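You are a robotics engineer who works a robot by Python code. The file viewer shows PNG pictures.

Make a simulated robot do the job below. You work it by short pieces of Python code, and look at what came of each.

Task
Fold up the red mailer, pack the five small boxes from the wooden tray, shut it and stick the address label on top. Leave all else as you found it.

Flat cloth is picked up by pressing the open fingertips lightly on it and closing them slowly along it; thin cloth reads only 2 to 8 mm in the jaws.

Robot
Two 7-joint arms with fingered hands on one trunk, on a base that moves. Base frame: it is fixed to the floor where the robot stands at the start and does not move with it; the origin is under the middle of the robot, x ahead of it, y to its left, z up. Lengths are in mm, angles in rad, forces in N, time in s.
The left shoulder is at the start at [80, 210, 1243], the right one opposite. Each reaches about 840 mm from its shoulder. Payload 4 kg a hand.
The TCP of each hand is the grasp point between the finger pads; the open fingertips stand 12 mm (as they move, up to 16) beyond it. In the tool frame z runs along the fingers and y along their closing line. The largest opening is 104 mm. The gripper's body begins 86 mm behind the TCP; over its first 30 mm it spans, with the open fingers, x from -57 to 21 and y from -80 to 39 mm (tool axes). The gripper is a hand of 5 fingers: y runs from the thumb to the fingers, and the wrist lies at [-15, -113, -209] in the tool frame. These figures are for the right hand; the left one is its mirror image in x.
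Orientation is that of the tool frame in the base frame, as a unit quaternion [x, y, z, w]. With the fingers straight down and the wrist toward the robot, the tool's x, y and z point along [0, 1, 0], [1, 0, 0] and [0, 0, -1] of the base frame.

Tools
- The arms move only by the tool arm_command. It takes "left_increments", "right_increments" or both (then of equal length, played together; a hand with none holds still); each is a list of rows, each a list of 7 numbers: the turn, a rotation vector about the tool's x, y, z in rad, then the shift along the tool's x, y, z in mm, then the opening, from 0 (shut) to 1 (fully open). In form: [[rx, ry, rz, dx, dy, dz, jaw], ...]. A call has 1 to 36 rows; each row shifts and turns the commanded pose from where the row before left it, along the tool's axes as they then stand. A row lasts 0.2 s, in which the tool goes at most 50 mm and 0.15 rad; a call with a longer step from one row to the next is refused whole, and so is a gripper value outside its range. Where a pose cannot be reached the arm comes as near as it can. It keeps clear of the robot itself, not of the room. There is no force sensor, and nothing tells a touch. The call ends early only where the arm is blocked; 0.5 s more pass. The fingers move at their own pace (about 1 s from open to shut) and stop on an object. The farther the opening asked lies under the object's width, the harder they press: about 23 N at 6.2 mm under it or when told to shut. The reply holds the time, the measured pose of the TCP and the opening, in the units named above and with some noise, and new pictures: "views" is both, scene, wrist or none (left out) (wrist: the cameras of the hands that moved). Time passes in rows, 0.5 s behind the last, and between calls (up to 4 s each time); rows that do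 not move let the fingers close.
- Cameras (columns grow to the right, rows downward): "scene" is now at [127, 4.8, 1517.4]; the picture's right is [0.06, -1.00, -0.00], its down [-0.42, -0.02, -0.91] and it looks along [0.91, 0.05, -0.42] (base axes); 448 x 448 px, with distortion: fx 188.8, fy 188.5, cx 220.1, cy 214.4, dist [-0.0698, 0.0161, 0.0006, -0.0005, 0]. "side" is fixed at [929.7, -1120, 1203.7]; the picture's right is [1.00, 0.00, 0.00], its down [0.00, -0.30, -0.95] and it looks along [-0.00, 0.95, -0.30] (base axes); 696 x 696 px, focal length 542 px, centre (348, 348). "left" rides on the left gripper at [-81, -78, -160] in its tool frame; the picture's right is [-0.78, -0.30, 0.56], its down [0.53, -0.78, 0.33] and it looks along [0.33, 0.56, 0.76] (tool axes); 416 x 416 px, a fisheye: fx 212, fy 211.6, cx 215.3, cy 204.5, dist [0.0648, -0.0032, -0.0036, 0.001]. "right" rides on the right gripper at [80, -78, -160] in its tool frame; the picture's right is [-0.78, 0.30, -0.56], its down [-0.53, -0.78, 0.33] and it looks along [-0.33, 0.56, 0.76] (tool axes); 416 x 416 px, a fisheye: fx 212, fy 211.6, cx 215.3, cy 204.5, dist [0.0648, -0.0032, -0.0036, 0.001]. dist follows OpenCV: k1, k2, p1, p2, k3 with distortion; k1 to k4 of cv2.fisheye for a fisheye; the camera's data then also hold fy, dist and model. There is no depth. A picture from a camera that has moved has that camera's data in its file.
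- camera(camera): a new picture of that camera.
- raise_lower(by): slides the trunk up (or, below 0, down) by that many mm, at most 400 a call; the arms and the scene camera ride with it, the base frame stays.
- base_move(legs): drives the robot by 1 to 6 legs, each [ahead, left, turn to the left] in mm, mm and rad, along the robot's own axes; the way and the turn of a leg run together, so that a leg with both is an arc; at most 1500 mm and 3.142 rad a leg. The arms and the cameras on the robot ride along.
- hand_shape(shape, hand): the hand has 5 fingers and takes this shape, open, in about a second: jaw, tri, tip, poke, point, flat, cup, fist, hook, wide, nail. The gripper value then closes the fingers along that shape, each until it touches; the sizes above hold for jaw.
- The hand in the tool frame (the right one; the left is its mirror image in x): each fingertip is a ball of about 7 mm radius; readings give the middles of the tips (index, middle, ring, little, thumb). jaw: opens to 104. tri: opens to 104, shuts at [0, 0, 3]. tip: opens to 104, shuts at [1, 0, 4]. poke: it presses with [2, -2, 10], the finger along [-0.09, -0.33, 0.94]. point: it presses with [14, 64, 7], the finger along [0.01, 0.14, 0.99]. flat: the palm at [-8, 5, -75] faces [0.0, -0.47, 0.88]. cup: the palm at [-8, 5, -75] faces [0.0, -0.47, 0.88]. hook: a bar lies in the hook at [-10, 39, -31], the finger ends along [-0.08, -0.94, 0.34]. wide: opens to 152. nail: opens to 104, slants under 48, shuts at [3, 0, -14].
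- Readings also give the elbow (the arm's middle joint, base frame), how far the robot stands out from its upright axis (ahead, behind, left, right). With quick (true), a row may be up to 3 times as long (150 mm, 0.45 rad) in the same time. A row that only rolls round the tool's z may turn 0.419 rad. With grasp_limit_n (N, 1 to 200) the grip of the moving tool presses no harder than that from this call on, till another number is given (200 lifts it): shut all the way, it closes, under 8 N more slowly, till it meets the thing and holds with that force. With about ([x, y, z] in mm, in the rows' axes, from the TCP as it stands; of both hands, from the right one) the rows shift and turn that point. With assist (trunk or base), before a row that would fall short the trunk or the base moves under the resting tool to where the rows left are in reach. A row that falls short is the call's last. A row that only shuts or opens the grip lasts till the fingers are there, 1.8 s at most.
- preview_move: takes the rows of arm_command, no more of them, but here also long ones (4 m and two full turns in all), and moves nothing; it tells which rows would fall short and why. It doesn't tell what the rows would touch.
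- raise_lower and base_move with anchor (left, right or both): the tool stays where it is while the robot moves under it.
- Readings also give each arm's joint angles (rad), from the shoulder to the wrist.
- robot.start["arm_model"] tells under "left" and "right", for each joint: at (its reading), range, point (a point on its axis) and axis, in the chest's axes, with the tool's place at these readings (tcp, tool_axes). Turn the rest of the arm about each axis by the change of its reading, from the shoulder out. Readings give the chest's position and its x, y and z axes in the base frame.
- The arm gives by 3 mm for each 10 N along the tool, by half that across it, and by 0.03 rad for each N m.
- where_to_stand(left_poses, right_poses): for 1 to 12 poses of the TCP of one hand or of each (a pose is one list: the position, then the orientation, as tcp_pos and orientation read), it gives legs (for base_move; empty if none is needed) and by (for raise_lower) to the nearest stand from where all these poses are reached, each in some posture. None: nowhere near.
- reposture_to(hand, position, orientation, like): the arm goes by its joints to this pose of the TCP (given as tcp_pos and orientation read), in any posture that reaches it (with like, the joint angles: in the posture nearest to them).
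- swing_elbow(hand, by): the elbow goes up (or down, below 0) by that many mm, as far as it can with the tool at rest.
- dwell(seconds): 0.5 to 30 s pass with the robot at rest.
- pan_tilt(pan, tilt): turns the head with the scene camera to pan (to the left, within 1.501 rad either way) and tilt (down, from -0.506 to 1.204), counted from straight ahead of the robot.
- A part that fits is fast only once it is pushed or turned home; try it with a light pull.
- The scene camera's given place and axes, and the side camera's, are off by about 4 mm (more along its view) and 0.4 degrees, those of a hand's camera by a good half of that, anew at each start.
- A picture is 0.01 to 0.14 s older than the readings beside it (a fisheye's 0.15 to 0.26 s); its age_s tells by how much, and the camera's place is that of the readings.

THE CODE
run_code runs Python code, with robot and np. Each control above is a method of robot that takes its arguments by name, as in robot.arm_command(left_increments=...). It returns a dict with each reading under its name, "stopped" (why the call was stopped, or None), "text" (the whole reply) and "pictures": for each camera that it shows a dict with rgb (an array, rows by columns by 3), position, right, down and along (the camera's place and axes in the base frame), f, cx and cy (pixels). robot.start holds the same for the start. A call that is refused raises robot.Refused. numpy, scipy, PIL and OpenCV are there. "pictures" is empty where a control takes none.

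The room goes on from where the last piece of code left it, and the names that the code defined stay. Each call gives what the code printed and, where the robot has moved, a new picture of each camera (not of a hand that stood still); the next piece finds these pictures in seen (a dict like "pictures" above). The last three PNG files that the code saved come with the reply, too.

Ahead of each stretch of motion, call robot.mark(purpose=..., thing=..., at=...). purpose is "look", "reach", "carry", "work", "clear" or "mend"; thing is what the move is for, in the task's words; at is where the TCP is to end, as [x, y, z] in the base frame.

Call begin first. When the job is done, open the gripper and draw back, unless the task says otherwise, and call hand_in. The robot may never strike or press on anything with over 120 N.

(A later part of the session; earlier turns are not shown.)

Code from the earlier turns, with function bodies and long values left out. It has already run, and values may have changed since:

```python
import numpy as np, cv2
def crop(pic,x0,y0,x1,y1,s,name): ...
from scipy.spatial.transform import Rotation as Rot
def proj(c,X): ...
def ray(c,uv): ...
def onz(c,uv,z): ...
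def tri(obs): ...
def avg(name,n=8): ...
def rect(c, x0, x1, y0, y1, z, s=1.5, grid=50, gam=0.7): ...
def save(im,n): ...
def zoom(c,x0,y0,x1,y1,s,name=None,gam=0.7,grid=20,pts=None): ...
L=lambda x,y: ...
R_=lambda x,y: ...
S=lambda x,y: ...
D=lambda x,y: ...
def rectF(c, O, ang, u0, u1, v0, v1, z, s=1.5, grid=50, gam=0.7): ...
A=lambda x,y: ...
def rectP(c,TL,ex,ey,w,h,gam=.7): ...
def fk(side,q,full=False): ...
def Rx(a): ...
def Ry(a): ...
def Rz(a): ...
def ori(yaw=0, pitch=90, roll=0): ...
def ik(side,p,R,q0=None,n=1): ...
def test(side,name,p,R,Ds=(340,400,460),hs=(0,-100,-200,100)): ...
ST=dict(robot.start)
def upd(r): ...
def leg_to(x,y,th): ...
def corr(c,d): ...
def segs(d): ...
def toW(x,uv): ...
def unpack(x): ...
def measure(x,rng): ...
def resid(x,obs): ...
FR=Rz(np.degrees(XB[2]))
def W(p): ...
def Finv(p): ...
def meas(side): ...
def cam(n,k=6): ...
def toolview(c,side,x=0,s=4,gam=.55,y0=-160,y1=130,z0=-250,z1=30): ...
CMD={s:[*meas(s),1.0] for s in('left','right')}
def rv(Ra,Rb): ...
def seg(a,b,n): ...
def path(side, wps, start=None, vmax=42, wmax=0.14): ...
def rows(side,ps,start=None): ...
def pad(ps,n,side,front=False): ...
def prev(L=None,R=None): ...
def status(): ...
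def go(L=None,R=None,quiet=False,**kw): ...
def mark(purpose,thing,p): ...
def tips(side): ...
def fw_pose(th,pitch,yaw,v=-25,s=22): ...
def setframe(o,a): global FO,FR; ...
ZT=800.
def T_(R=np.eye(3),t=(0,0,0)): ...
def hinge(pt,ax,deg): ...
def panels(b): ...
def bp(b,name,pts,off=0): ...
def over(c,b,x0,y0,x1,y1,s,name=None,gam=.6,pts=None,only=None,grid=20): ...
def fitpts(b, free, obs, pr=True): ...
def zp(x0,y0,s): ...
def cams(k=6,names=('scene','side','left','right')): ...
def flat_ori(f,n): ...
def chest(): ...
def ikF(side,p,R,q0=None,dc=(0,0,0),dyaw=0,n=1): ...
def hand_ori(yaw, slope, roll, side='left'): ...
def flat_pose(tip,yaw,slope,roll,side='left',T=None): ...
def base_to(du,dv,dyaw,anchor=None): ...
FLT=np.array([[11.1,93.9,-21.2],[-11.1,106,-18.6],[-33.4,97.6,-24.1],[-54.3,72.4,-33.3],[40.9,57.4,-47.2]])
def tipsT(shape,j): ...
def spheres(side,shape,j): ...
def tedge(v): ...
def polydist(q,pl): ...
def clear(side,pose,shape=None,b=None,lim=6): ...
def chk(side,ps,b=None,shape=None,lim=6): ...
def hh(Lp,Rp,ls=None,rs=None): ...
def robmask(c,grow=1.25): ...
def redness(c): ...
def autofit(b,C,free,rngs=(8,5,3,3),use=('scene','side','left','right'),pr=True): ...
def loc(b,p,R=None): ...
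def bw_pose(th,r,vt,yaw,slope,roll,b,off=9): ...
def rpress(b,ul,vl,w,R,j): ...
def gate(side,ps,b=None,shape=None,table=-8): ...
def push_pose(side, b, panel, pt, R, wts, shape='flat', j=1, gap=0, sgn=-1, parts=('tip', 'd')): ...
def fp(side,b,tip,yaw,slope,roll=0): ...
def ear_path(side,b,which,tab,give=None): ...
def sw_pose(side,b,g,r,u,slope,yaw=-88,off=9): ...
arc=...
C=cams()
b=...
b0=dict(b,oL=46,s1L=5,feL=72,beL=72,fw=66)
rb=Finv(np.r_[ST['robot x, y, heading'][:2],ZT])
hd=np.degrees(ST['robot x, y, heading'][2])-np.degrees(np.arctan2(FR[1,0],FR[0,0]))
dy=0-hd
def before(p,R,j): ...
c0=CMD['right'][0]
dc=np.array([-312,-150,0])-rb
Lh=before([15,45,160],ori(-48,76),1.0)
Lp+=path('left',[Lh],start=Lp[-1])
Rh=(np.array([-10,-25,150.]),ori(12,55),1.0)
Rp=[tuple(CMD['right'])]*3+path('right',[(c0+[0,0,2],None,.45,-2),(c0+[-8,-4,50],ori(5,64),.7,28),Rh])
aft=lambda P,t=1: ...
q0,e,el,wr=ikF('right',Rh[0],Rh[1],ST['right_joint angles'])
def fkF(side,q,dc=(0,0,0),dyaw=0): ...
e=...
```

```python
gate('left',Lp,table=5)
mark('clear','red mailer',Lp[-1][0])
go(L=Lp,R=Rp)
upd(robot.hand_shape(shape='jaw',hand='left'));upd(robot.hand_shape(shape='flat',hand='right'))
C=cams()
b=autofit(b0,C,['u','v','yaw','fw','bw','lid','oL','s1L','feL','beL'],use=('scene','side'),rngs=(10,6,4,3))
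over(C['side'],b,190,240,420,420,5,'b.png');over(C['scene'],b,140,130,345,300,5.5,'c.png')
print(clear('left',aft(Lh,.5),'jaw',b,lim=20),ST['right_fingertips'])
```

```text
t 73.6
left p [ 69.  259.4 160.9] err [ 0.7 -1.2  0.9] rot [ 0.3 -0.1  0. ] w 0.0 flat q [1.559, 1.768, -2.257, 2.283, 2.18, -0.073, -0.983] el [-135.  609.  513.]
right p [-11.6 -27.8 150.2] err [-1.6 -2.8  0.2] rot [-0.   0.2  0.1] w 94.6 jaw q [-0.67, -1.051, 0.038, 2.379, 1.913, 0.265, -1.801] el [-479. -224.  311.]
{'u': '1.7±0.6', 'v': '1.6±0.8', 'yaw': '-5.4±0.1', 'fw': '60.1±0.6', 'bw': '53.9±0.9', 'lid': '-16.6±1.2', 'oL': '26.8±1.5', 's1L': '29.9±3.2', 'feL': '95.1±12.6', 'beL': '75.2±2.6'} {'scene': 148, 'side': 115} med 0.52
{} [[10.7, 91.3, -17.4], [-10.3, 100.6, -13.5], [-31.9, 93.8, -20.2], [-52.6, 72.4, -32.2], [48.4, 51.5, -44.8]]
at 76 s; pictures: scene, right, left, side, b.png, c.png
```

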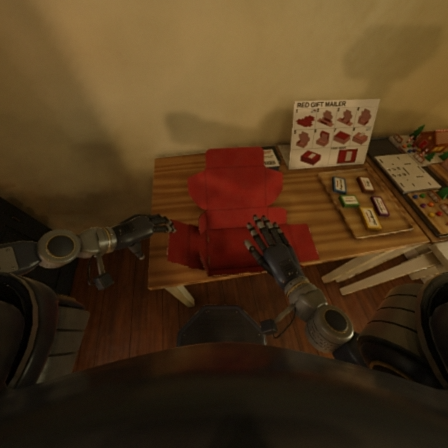

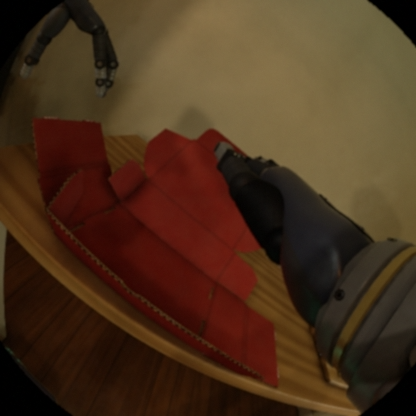

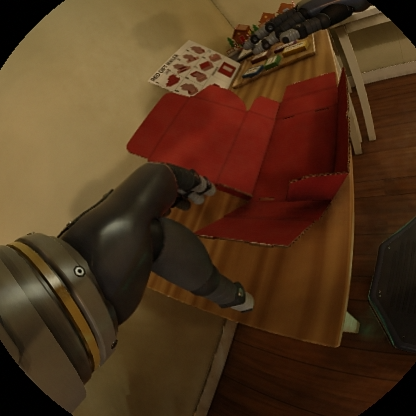

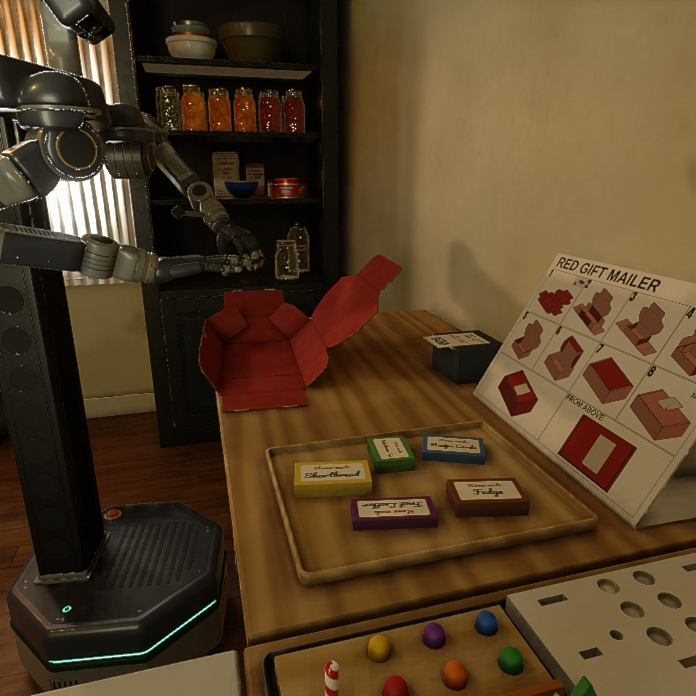

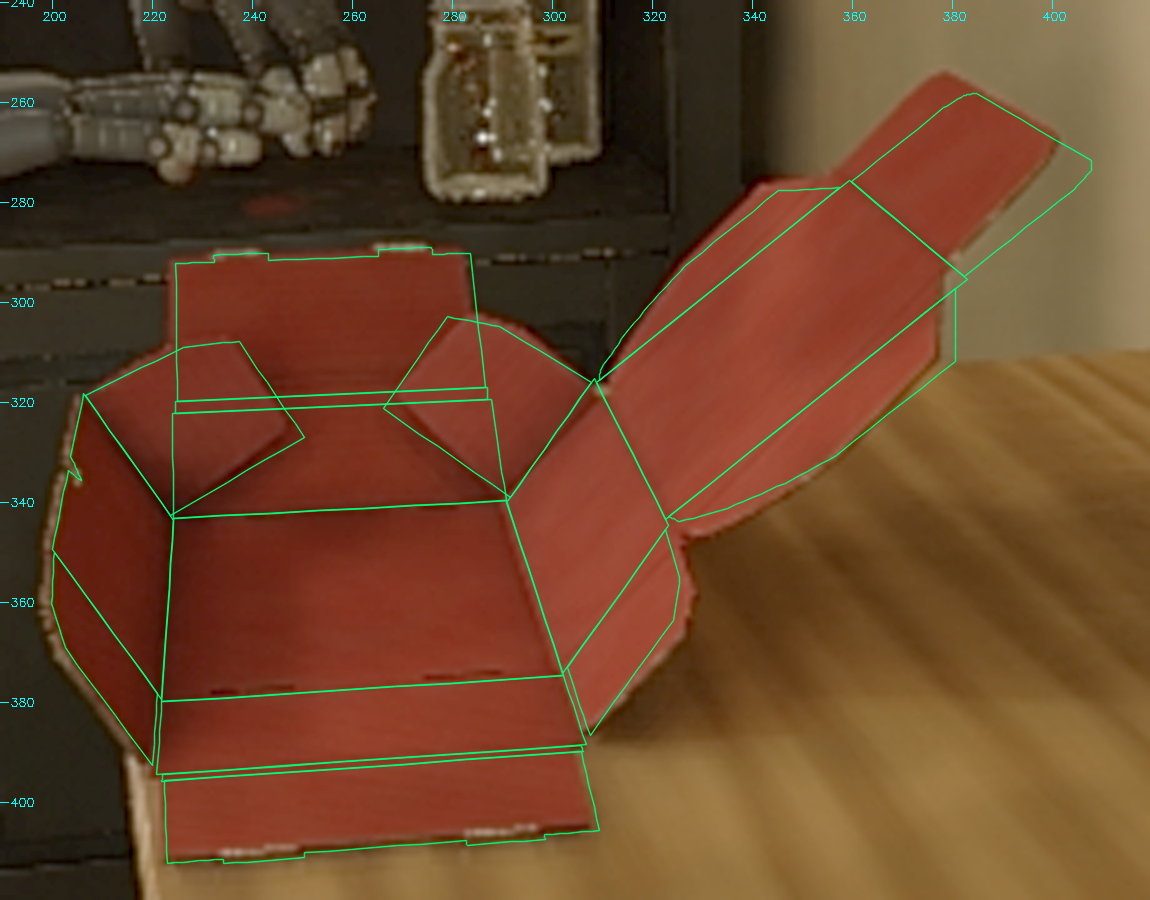

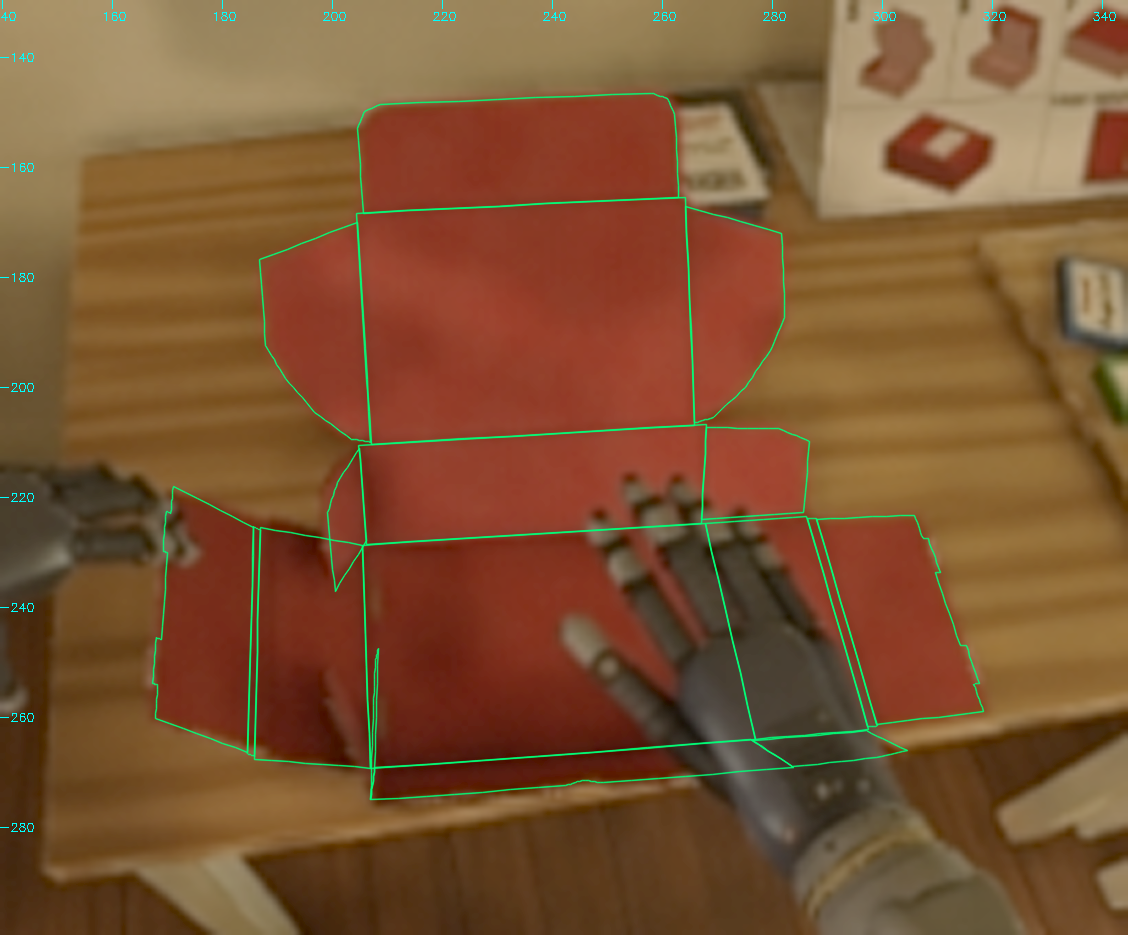

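```python
mark('reach','red mailer right back ear',aft(Rh)[0])
r=base_to(dc[0],dc[1],dy);status()
C=cams()
b=autofit(dict(b0,fw=60,bw=50,lid=-7,oL=38,s1L=6,feL=66,beL=70),C,['u','v','yaw','fw','bw','lid','oL'],rngs=(10,6,4,3))
b0=dict(b)
over(C['scene'],b,90,130,400,320,4,'c.png');over(C['left'],b,100,0,416,416,2.6,'a.png')
pp=bp(b0,'fw',[(-55,-22)])[0];Lq=(pp+[-4,0,55],ori(b0['yaw']-8,66),.6)
prev(L=path('left',[Lq,(pp,None,.4)]))
for like in([.1,-.3,0,2.1,.6,-.9,-.6],):
    q1,e,el,wr=ikF('left',Lq[0],Lq[1],like);print(q1.round(2),e,el.round())
tg=fp('right',b0,[200,290,110],-84,20);q0=np.array(ST['right_joint angles'])
q1,e,el,wr=ikF('right',tg[0],tg[1],[.4,.4,0,1.2,.95,-1.6,-1.6]);print('target',tg[0].round(),q1.round(2),e,el.round())
for t in np.linspace(0,1,9):
    P=fkF('right',q0+(q1-q0)*t);print('  ',P[0].round(),(P[0]+P[1]@FLT[1]).round(),clear('right',P,'flat',b0,lim=40))
```

```text
None [386.1, -197.2, 0.299] 78.3
left moved [-5.190e+01 -2.071e+02  2.000e-01]
right moved [  -2.3 -218.4    1.7]
left p [ 17.3  52.2 161. ] err [0. 0. 0.] rot [0. 0. 0.] w 96.4 jaw q [1.56, 1.766, -2.255, 2.281, 2.18, -0.077, -0.984] el [-242.  360.  510.]
right p [ -14.  -246.5  151.8] err [0. 0. 0.] rot [0. 0. 0.] w 0.2 flat q [-0.67, -1.049, 0.038, 2.379, 1.913, 0.267, -1.803] el [-446. -519.  309.]
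{'u': '-1.0±0.4', 'v': '3.7±0.7', 'yaw': '-5.6±0.1', 'fw': '62.6±0.4', 'bw': '48.2±0.7', 'lid': '-7.7±1.1', 'oL': '36.7±0.7'} {'scene': 117, 'side': 118, 'left': 119, 'right': 155} med 0.48
left hand would fall short: row 3, 4, 5, 6, 7 (row 3: joint 3 at its end (1 is at the shoulder); short by 14.0 mm and 0.087 rad; another posture of the arm reaches the last pose; with assist the robot looks for a place from which the rows are in reach)
left fingertips at the last pose, as now bent (base frame): [[678.0, -1.0, 872.0], [678.0, 16.0, 871.0], [676.0, 33.0, 875.0], [662.0, 47.0, 889.0], [569.0, -1.0, 825.0]]
[ 0.09 -1.07 -0.17  2.35  0.49 -0.29 -0.73] 0.0034396358133110556 [-506.   50.  314.]
target [ 140. -397.   63.] [ 0.55  0.48 -0.    1.24  0.94 -1.94 -1.65] 0.0005282107495182052 [-130. -411.  167.]
   [ -16. -245.  151.] [  58. -227.  228.] {}
   [  11. -205.  144.] [  73. -181.  229.] {}
   [  40. -175.  132.] [  90. -142.  222.] {}
   [  72. -158.  116.] [ 111. -116.  207.] {}
   [ 104. -162.   95.] [ 136. -107.  183.] {}
   [ 134. -188.   74.] [ 160. -122.  155.] {}
   [ 153. -239.   57.] [ 178. -161.  128.] {}
   [ 157. -311.   51.] [ 183. -224.  111.] {}
   [ 140. -397.   63.] [ 170. -304.  110.] {}
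at 81 s; pictures: scene, right, left, side, c.png, a.png
```

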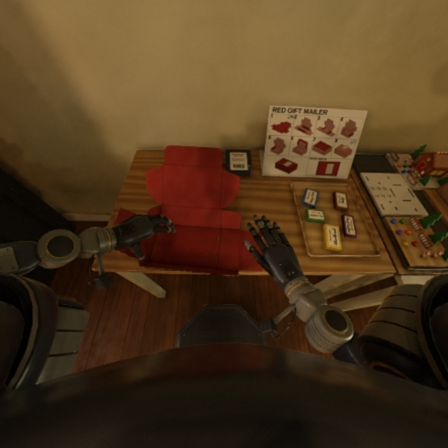

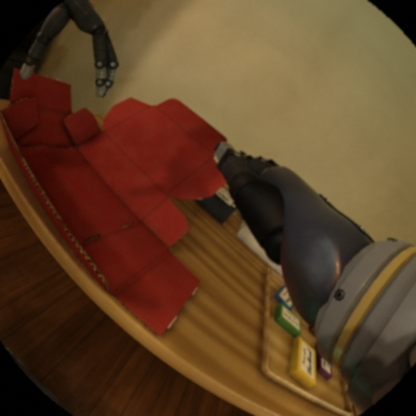

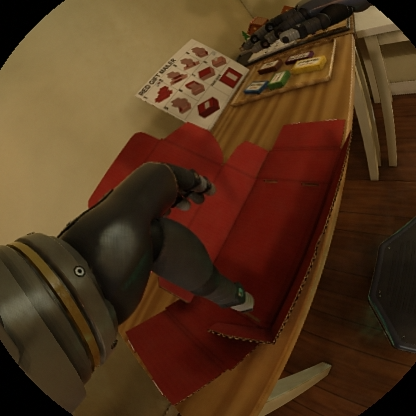

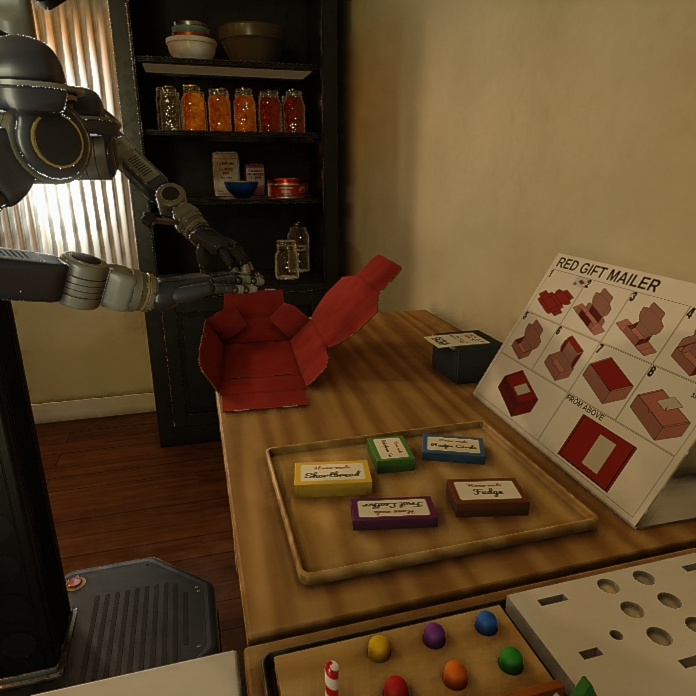

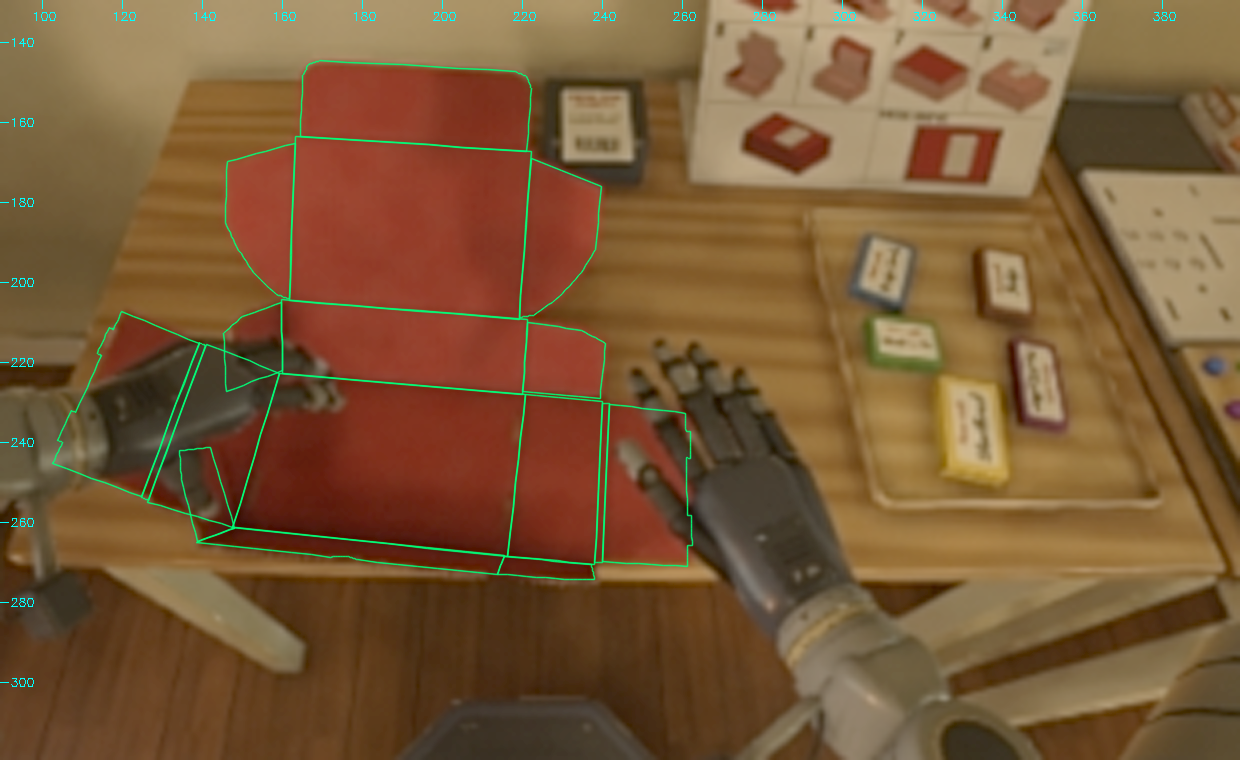

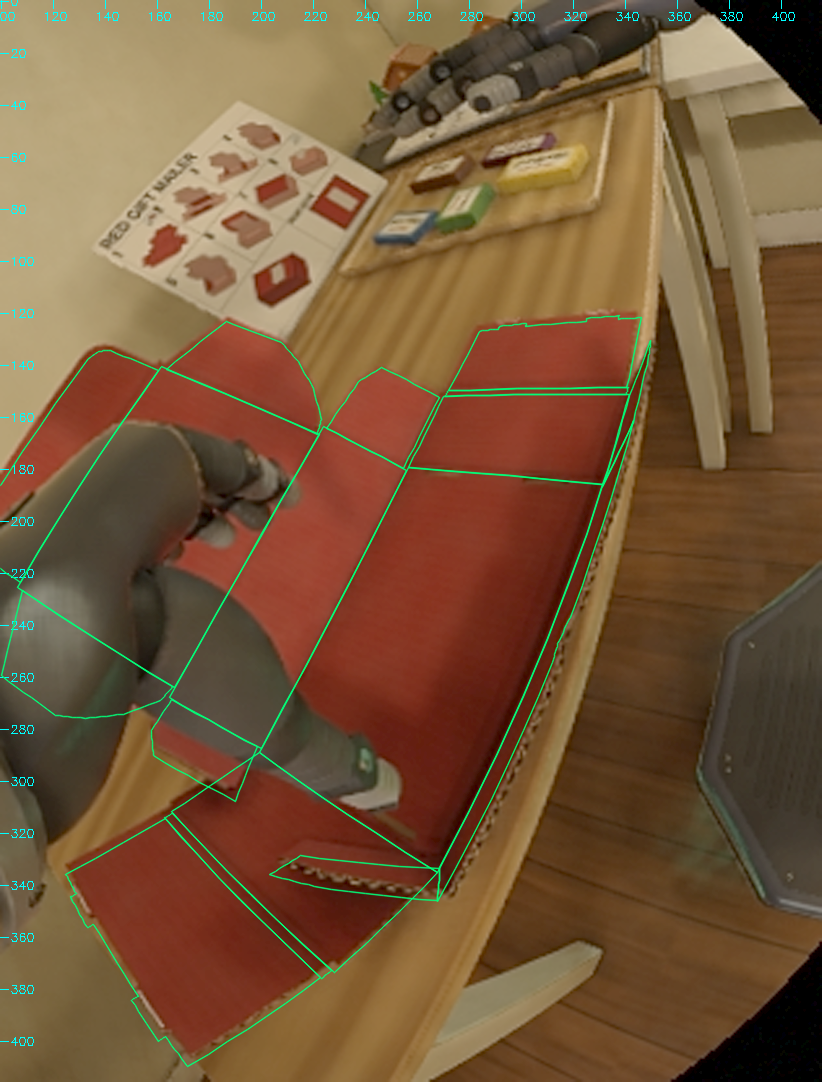

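```python
CT=C
q0=np.array(ST['left_joint angles'])
for pt in(70,78):
  for like in([.1,-.3,0,2.1,.6,-.9,-.6],[1.0,0,-.8,2.2,.5,-1,-.6],[1.3,.8,-1.6,2.3,1.2,-.6,-.8],[.6,-.4,-.5,2.2,0.3,-1,0]):
    q1,e,el,wr=ikF('left',pp,ori(-14,pt),like);q2,e2,_,_=ikF('left',pp,ori(-24,pt),q1);q3,e3,_,_=ikF('left',pp+[-5,10,55],ori(-20,pt),q1)
    print(pt,q1.round(2),round(e),el.round(),'|',q2.round(2),round(e2),'|',q3.round(2),round(e3))
```

```text
70 [ 0.12 -0.96 -0.16  2.2   0.48 -0.33 -0.73] 0 [-489.   44.  283.] | [-0.15 -0.89  0.03  2.2   0.67 -0.41 -0.78] 0 | [ 0.   -0.99 -0.02  2.4   0.57 -0.52 -0.72] 0
70 [ 0.3  -0.98 -0.19  2.2   0.72 -0.41 -1.06] 0 [-484.   -0.  290.] | [ 0.13 -0.9  -0.04  2.2   0.86 -0.56 -1.11] 0 | [ 0.24 -1.   -0.07  2.4   0.74 -0.64 -1.  ] 0
70 [ 0.81  1.04 -2.54  2.24 -0.34 -1.5   1.77] 62 [-58. 274. 303.] | [ 1.6   1.04 -2.54  2.24 -0.21 -0.67  1.05] 61 | [ 1.54  1.15 -2.54  2.44 -0.28 -0.89  1.23] 49
70 [-0.02 -0.94 -0.14  2.2   0.19 -0.29 -0.35] 0 [-487.   81.  278.] | [-0.36 -0.9   0.07  2.2   0.38 -0.32 -0.37] 0 | [-0.22 -0.99  0.03  2.4   0.33 -0.44 -0.36] 0
78 [ 0.24 -0.89 -0.25  2.26  0.19 -0.59 -0.52] 0 [-473.   19.  266.] | [ 0.04 -0.81 -0.07  2.26  0.42 -0.7  -0.65] 0 | [ 0.14 -0.86 -0.12  2.45  0.32 -0.83 -0.57] 0
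78 [ 0.47 -0.94 -0.3   2.26  0.36 -0.65 -0.83] 0 [-463.  -37.  278.] | [ 0.33 -0.83 -0.17  2.26  0.53 -0.8  -0.93] 0 | [ 0.41 -0.9  -0.22  2.45  0.41 -0.9  -0.83] 0
78 [ 1.02  1.06 -2.54  2.27 -0.27 -1.32  1.62] 38 [-102.  307.  307.] | [ 1.42  1.06 -2.54  2.27 -0.19 -0.88  1.17] 37 | [ 1.39  1.16 -2.54  2.46 -0.22 -1.06  1.3 ] 24
78 [ 0.17 -0.87 -0.23  2.26  0.14 -0.58 -0.42] 0 [-474.   36.  262.] | [-0.05 -0.8  -0.04  2.26  0.38 -0.67 -0.56] 0 | [ 0.05 -0.85 -0.09  2.45  0.29 -0.81 -0.48] 0
at 81 s; pictures: none, as the robot has not moved
```

```python
for tgt,like in(((pp+[-5,10,75],ori(-20,72)),[.1,-.88,-.15,2.3,.4,-.7,-.6]),((np.array([20,60,150.]),ori(-45,80)),[.5,-.3,-.4,2.3,.6,-1.3,-.8])):
    q1,e,el,wr=ikF('left',tgt[0],tgt[1],like);print(q1.round(2),e,el.round())
    for t in np.linspace(0,1,9):
        P=fkF('left',q0+(q1-q0)*t);print('  ',P[0].round(),clear('left',P,'jaw',b0,lim=40))
for pose in([70,-10,20],ori(-85,88)),([70,-10,20],ori(-60,88)),(pp,ori(-30,75)):
    print('--',pose[0]);prev(L=path('left',[(np.array(pose[0])+[0,10,70],pose[1],.6),(pose[0],None,.6)]))
```

```text
[ 0.05 -0.96 -0.05  2.48  0.47 -0.66 -0.64] 0.0009288305302838308 [-491.   59.  285.]
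   [ 14.  52. 161.] {}
   [ 36. -88. 250.] {}
   [  26. -169.  359.] {}
   [  20. -188.  454.] {}
   [  39. -165.  504.] {}
   [  76. -127.  484.] {}
   [ 98. -96. 391.] {}
   [ 66. -65. 253.] {}
   [-33.  -6. 125.] {}
[ 0.72 -0.07 -0.15  2.27  0.83 -1.86 -0.97] 0.0019805618621567193 [-265.   48.  142.]
   [ 14.  52. 161.] {}
   [ 28. -35. 213.] {}
   [ 37. -86. 265.] {}
   [  54. -105.  312.] {}
   [ 80. -96. 344.] {}
   [106. -61. 348.] {}
   [119. -13. 312.] {}
   [ 95.  32. 238.] {}
   [ 20.  60. 150.] {}
-- [70, -10, 20]
every row is in reach
left fingertips at the last pose, as now bent (base frame): [[732.0, -21.0, 820.0], [748.0, -15.0, 818.0], [764.0, -9.0, 822.0], [775.0, 3.0, 840.0], [693.0, 92.0, 817.0]]
-- [70, -10, 20]
every row is in reach
left fingertips at the last pose, as now bent (base frame): [[754.0, -9.0, 820.0], [766.0, 4.0, 818.0], [778.0, 16.0, 822.0], [784.0, 31.0, 840.0], [672.0, 77.0, 817.0]]
-- [-28.39123819 -15.74589188  50.31602631]
left hand would fall short: row 3, 4, 5 (row 3: joint 3, 5 at its end (1 is at the shoulder); short by 16.0 mm and 0.07 rad; another posture of the arm reaches the last pose; with assist the robot looks for a place from which the rows are in reach)
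left fingertips at the last pose, as now bent (base frame): [[678.0, -17.0, 864.0], [682.0, 0.0, 862.0], [686.0, 16.0, 866.0], [679.0, 33.0, 882.0], [567.0, 15.0, 834.0]]
at 83 s; pictures: scene, side
```

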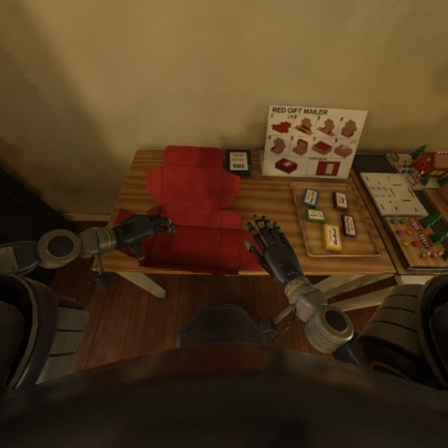

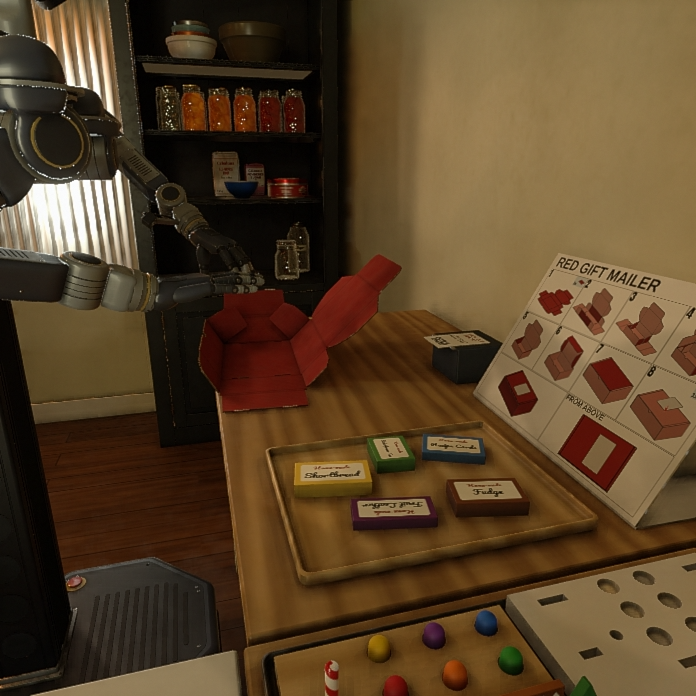

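```python
Rl=ori(-88,88)
Lp=path('left',[(loc(b0,[32,-20,95]),ori(-72,85),.6),(loc(b0,[22,-42,40]),Rl,.4,30),(loc(b0,[16,-42,21]),Rl,.4,20),(loc(b0,[-18,-42,21]),Rl,.4,12)])
chk('left',Lp,b0,lim=5);gate('left',Lp,table=3);prev(L=Lp);hh(Lp,[tuple(CMD['right'])])
```

```text
left 8 [ -0. -39.  21.] {'fw': ('thtip', 0)}
left 9 [-12. -37.  21.] {'fw': ('f0tip', -8)}
left 10 [-23. -36.  21.] {'fw': ('thd', -10)}
every row is in reach
left fingertips at the last pose, as now bent (base frame): [[648.0, -74.0, 821.0], [664.0, -68.0, 819.0], [680.0, -64.0, 823.0], [692.0, -53.0, 841.0], [615.0, 41.0, 818.0]]
hand-hand (153, 3, 'f1d', 'f0tip')
at 85 s; pictures: scene, side
```

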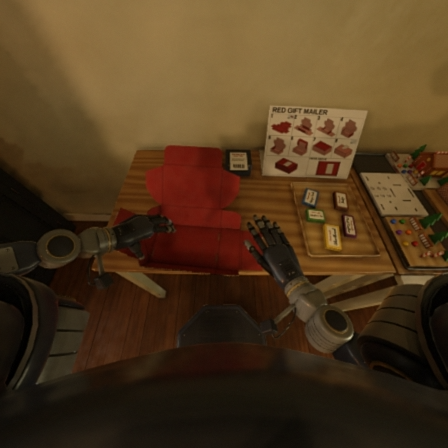

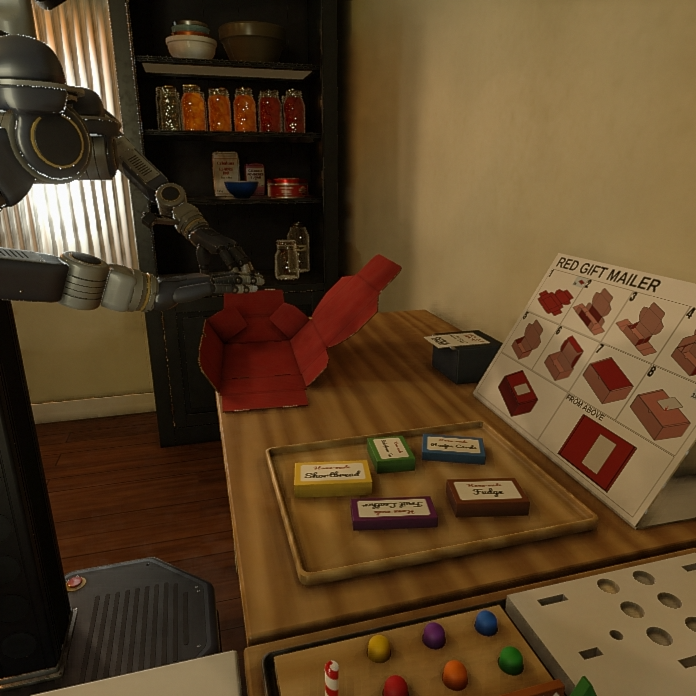

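```python
Rl=ori(-92,88)
Lp=path('left',[(loc(b0,[32,-20,95]),ori(-74,85),.6),(loc(b0,[22,-42,40]),Rl,.4,30),(loc(b0,[14,-42,21]),Rl,.4,20),(loc(b0,[-23,-42,21]),Rl,.4,13),([10,-18,26],ori(-88,89),.45,30),([50,4,24],ori(-86,90),.5,30)])
gate('left',Lp,table=3)
mark('work','red mailer',Lp[-1][0])
go(L=Lp)
C=cams()
b=autofit(dict(b0,u=-27,yaw=-9),C,['u','v','yaw','fw','bw','lid','oL'],rngs=(12,8,4,3))
over(C['scene'],b,90,130,400,320,4,'c.png');print(bp(b,'iR',[(5.5,-285),(5.5,-220)]).round(),tips('left').round(1))
```

```text
t 88.4
left p [51.5  2.5 22.7] err [ 1.5 -1.5 -1.3] rot [-0.1 -0.1 -0.1] w 50.8 jaw q [0.925, 1.466, -2.302, 1.733, 2.126, -0.442, -1.239] el [-61. 318. 423.]
right p [ -14.  -248.   150.2] err [-0.1 -1.6 -1.6] rot [-0.1  0.1  0.2] w 0.2 flat q [-0.679, -1.052, 0.04, 2.388, 1.923, 0.276, -1.812] el [-445. -518.  304.]
{'u': '-20.1±0.4', 'v': '7.7±0.6', 'yaw': '-7.7±0.1', 'fw': '59.8±0.4', 'bw': '51.1±0.7', 'lid': '-12.3±1.1', 'oL': '35.0±0.9'} {'scene': 114, 'side': 111, 'left': 88, 'right': 150} med 0.43
[[ -53. -275.    2.]
 [ -44. -211.    2.]] [[ 47.2 -29.5  19.3]
 [ 64.8 -29.9  18.5]
 [ 82.  -29.5  22.6]
 [ 96.7 -29.7  34.7]
 [ 49.   36.7  19.2]]
at 88 s; pictures: scene, left, side, c.png
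```

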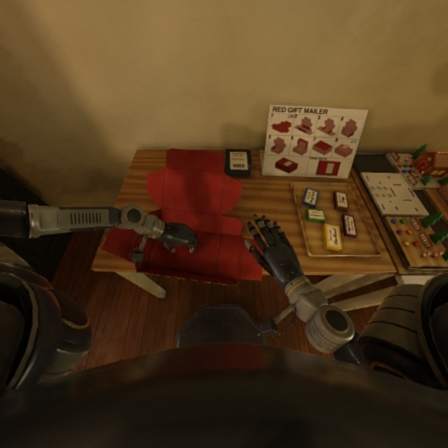

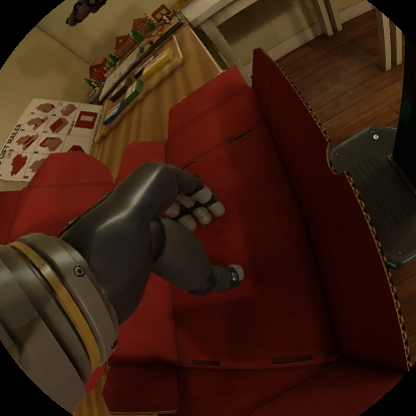

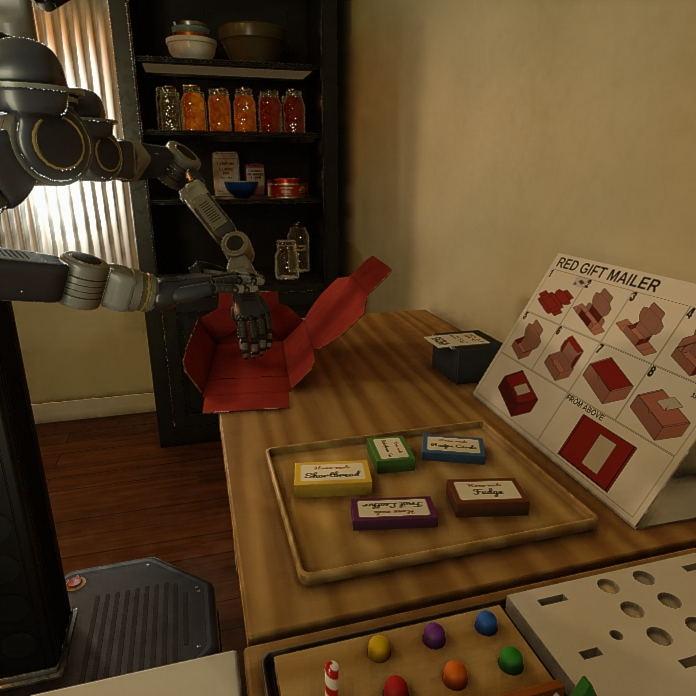

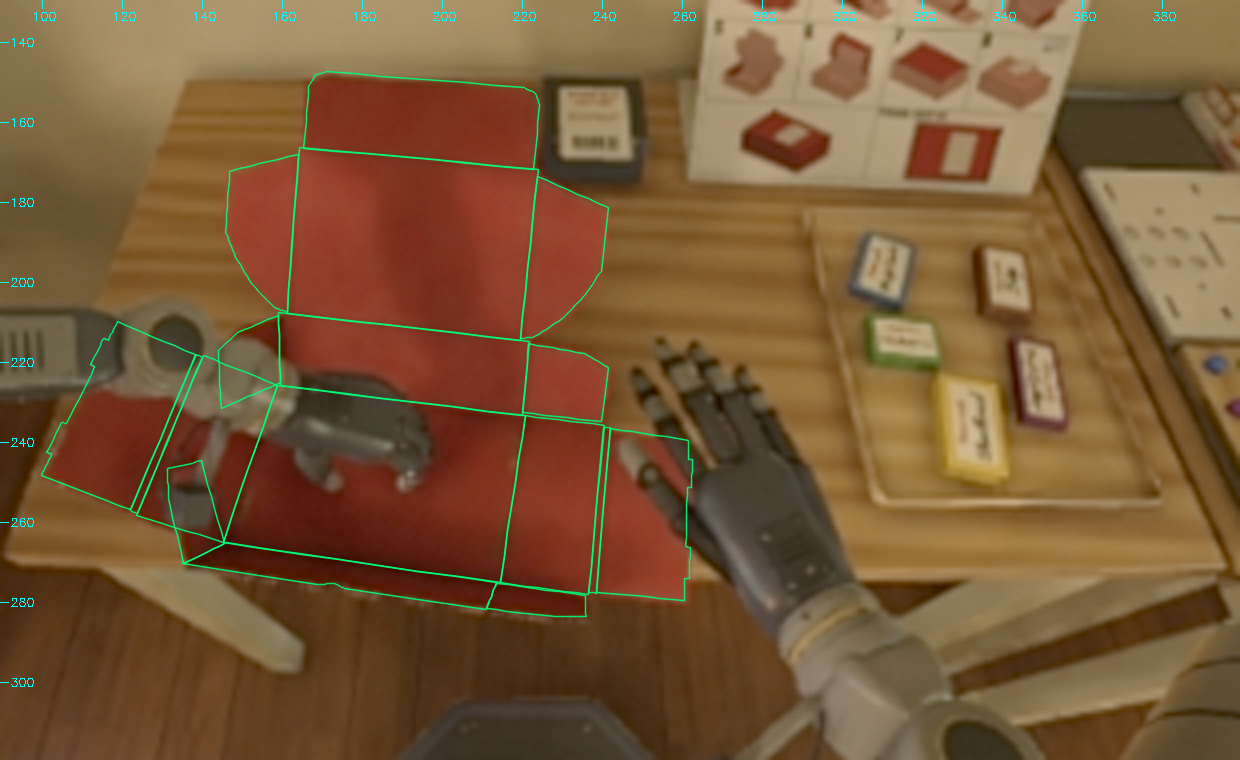

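```python
b0=dict(b,bw=49,lid=-8)
mark('work','red mailer base',[52,10,8])
go(L=path('left',[([52,10,20],None,None,-1),([52,10,9],None,None,7)]))
tg=fp('right',b0,[215,270,100],-84,18);q0=np.array(ST['right_joint angles'])
q1,e,el,wr=ikF('right',tg[0],tg[1],[.4,.4,0,1.2,.95,-1.6,-1.6]);print('target',tg[0].round(),q1.round(2),e,el.round())
Ps=[fkF('right',q0+(q1-q0)*t) for t in np.linspace(0,1,11)]
for P in Ps: print('  ',P[0].round(),(P[0]+P[1]@FLT[1]).round(),clear('right',P,'flat',b0,lim=40))
hh([tuple(CMD['left'])],Ps)
tabB=[(-3,-86,15,(0,0,0,0,1),46,58),(13,-86,18,(0,0,0,0,1),42,60),(28,-86,21,(1,0,0,0,1),38,58),(45,-86,23,(1,0,0,0,0),35,56),(63,-85,25,(1,1,0,0,0),35,55),(82,-82,27,(0,1,0,0,0),35,56),(100,-77,29,(0,1,0,0,0),35,58),(118,-70,31,(0,1,0,0,0),30,60),(132,-63,33,(0,1,0,0,0),25,62),(143,-57,35,(0,1,0,0,0),22,63)]
Bp,Bb=ear_path('right',b0,'be',tabB,give=7);chk('right',Bp,Bb,lim=5);hh([tuple(CMD['left'])],Bp)
for P in Bp[:1]: print(ikF('right',P[0],P[1],q1))
```

```text
t 89.3
left p [54.2  5.9 14.2] err [ 2.2 -4.1  5.2] rot [-0.2 -0.2 -0.1] w 51.6 jaw q [0.942, 1.429, -2.297, 1.698, 2.121, -0.463, -1.271] el [-67. 318. 412.]
right p [ -14.1 -248.3  150. ] err [-0.1 -1.8 -1.8] rot [-0.3  0.2  0.2] w 0.2 flat q [-0.681, -1.051, 0.04, 2.386, 1.925, 0.276, -1.812] el [-445. -518.  304.]
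target [ 123. -378.   49.] [ 0.52  0.38  0.02  1.33  0.96 -1.9  -1.63] 0.0005364344019697963 [-155. -397.  153.]
   [ -18. -247.  151.] [  57. -230.  228.] {}
   [   2. -217.  147.] [  67. -195.  231.] {}
   [  23. -191.  140.] [  79. -163.  229.] {}
   [  45. -173.  130.] [  92. -138.  221.] {}
   [  68. -164.  116.] [ 107. -121.  207.] {}
   [  91. -167.   99.] [ 124. -115.  187.] {}
   [ 113. -184.   80.] [ 142. -122.  164.] {}
   [ 129. -214.   63.] [ 157. -144.  140.] {}
   [ 138. -259.   50.] [ 166. -180.  119.] {'dR': ('f3tip', 30)}
   [ 137. -315.   44.] [ 167. -230.  104.] {}
   [ 123. -378.   49.] [ 157. -289.  100.] {}
hand-hand (114, 6, 'f3p', 'f0tip')
right 0 [ 192. -243.  -39.] {'beR': ('thd', 1)}
right 1 [ 171. -246.  -25.] {'beR': ('thtip', 1)}
right 2 [ 132. -256.   -6.] {'beR': ('thtip', 0)}
right 3 [ 106. -268.    8.] {'beR': ('f0tip', 1)}
right 4 [  86. -259.   18.] {'beR': ('f1tip', 1)}
right 5 [  66. -245.   28.] {'beR': ('f1tip', 1)}
right 6 [  59. -224.   35.] {'beR': ('f1tip', 0)}
right 7 [  50. -200.   35.] {'beR': ('f1tip', 1)}
right 8 [  43. -179.   32.] {'beR': ('f1tip', 0)}
right 9 [  39. -162.   29.] {'beR': ('f1tip', 1)}
hand-hand (29, 9, 'f2d', 'f0tip')
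(array([ 0.19466554,  0.45403094, -0.03217139,  0.89724538,  1.04370481,
       -1.42633446, -1.73731556]), np.float64(0.0017620067489527407), array([-123.46501036, -373.4244326 ,  160.67000965]), array([ 169.52222491, -423.04883531,  115.60088453]))
at 89 s; pictures: scene, left, side
```

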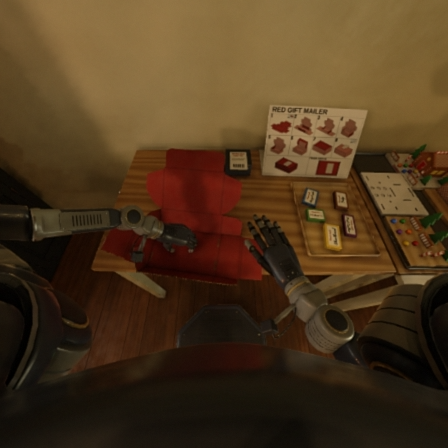

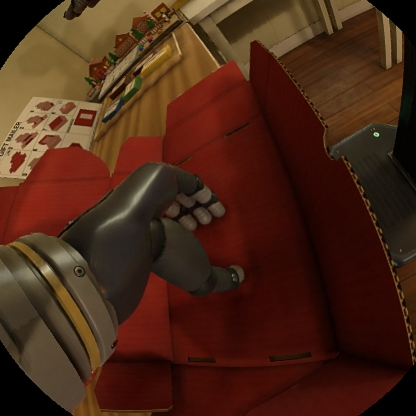

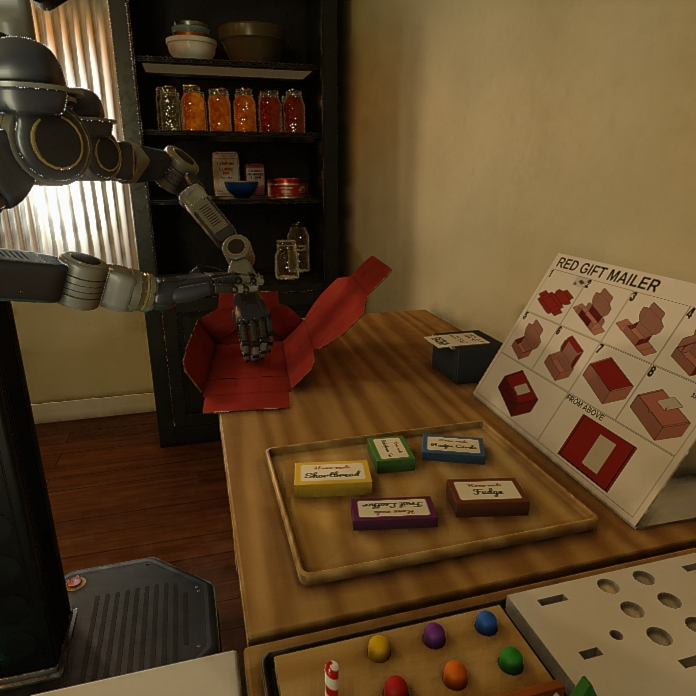

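```python
def repos(side,P,like=None):
    kw={} if like is None else {'like':[float(a) for a in like]}
    r=upd(robot.reposture_to(hand=side,position=W(P[0]).tolist(),orientation=Rot.from_matrix(FR@P[1]).as_quat().tolist(),**kw))
    CMD[side][0]=np.array(P[0],float);CMD[side][1]=P[1];print(r['stopped'],ST['clock']);status()
mark('reach','red mailer right back ear',Bp[0][0])
repos('right',tg,q1)
pre=(Bp[0][0]+Rz(b0['yaw'])@[10,-85,6],Bp[0][1],1)
Rp=path('right',[pre,(Bp[0][0]+Rz(b0['yaw'])@[4,0,-1],Bp[0][1],1,35)])
chk('right',Rp,b0,lim=4);gate('right',Rp+Bp,table=2)
go(R=Rp,quiet=True)
Rp=path('right',Bp[1:],vmax=45,wmax=.149)
mark('work','red mailer right back ear',Rp[-1][0])
go(R=Rp)
C=cams()
b=autofit(dict(b0,beR=140,bw=44),C,['u','v','yaw','bw','lid'],use=('scene','side'),rngs=(10,5,3))
over(C['left'],b,0,40,340,300,3.4,'a.png',only=['beR','bw']);over(C['scene'],b,90,130,400,320,4,'c.png')
```

```text
None 93.3
left p [54.   5.9 14.2] err [ 2.  -4.1  5.2] rot [0.1 0.1 0.1] w 52.1 jaw q [0.941, 1.428, -2.302, 1.698, 2.114, -0.456, -1.271] el [-69. 321. 409.]
right p [ 123.1 -379.    48.8] err [-0.2 -0.6 -0.6] rot [-0.2  0.1 -0.3] w 0.2 flat q [0.49, 0.368, 0.077, 1.335, 0.946, -1.916, -1.649] el [-153. -392.  154.]
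t 98.0
left p [54.3  6.  14.1] err [ 2.3 -4.   5.1] rot [-0.5  0.  -0.2] w 52.1 jaw q [0.946, 1.421, -2.299, 1.695, 2.119, -0.463, -1.279] el [-68. 319. 406.]
right p [  41.7 -162.5   28.3] err [ 2.3 -0.3 -0.2] rot [-0.2  0.1  0.3] w 0.2 flat q [-0.01, -0.148, -0.358, 1.943, 0.272, -1.216, -0.524] el [-294. -359.  145.]
{'u': '-20.7±0.4', 'v': '3.8±1.1', 'yaw': '-7.5±0.1', 'bw': '46.4±0.7', 'lid': '-1.9±1.1'} {'scene': 100, 'side': 109} med 0.47
at 98 s; pictures: scene, right, side, a.png, c.png
```

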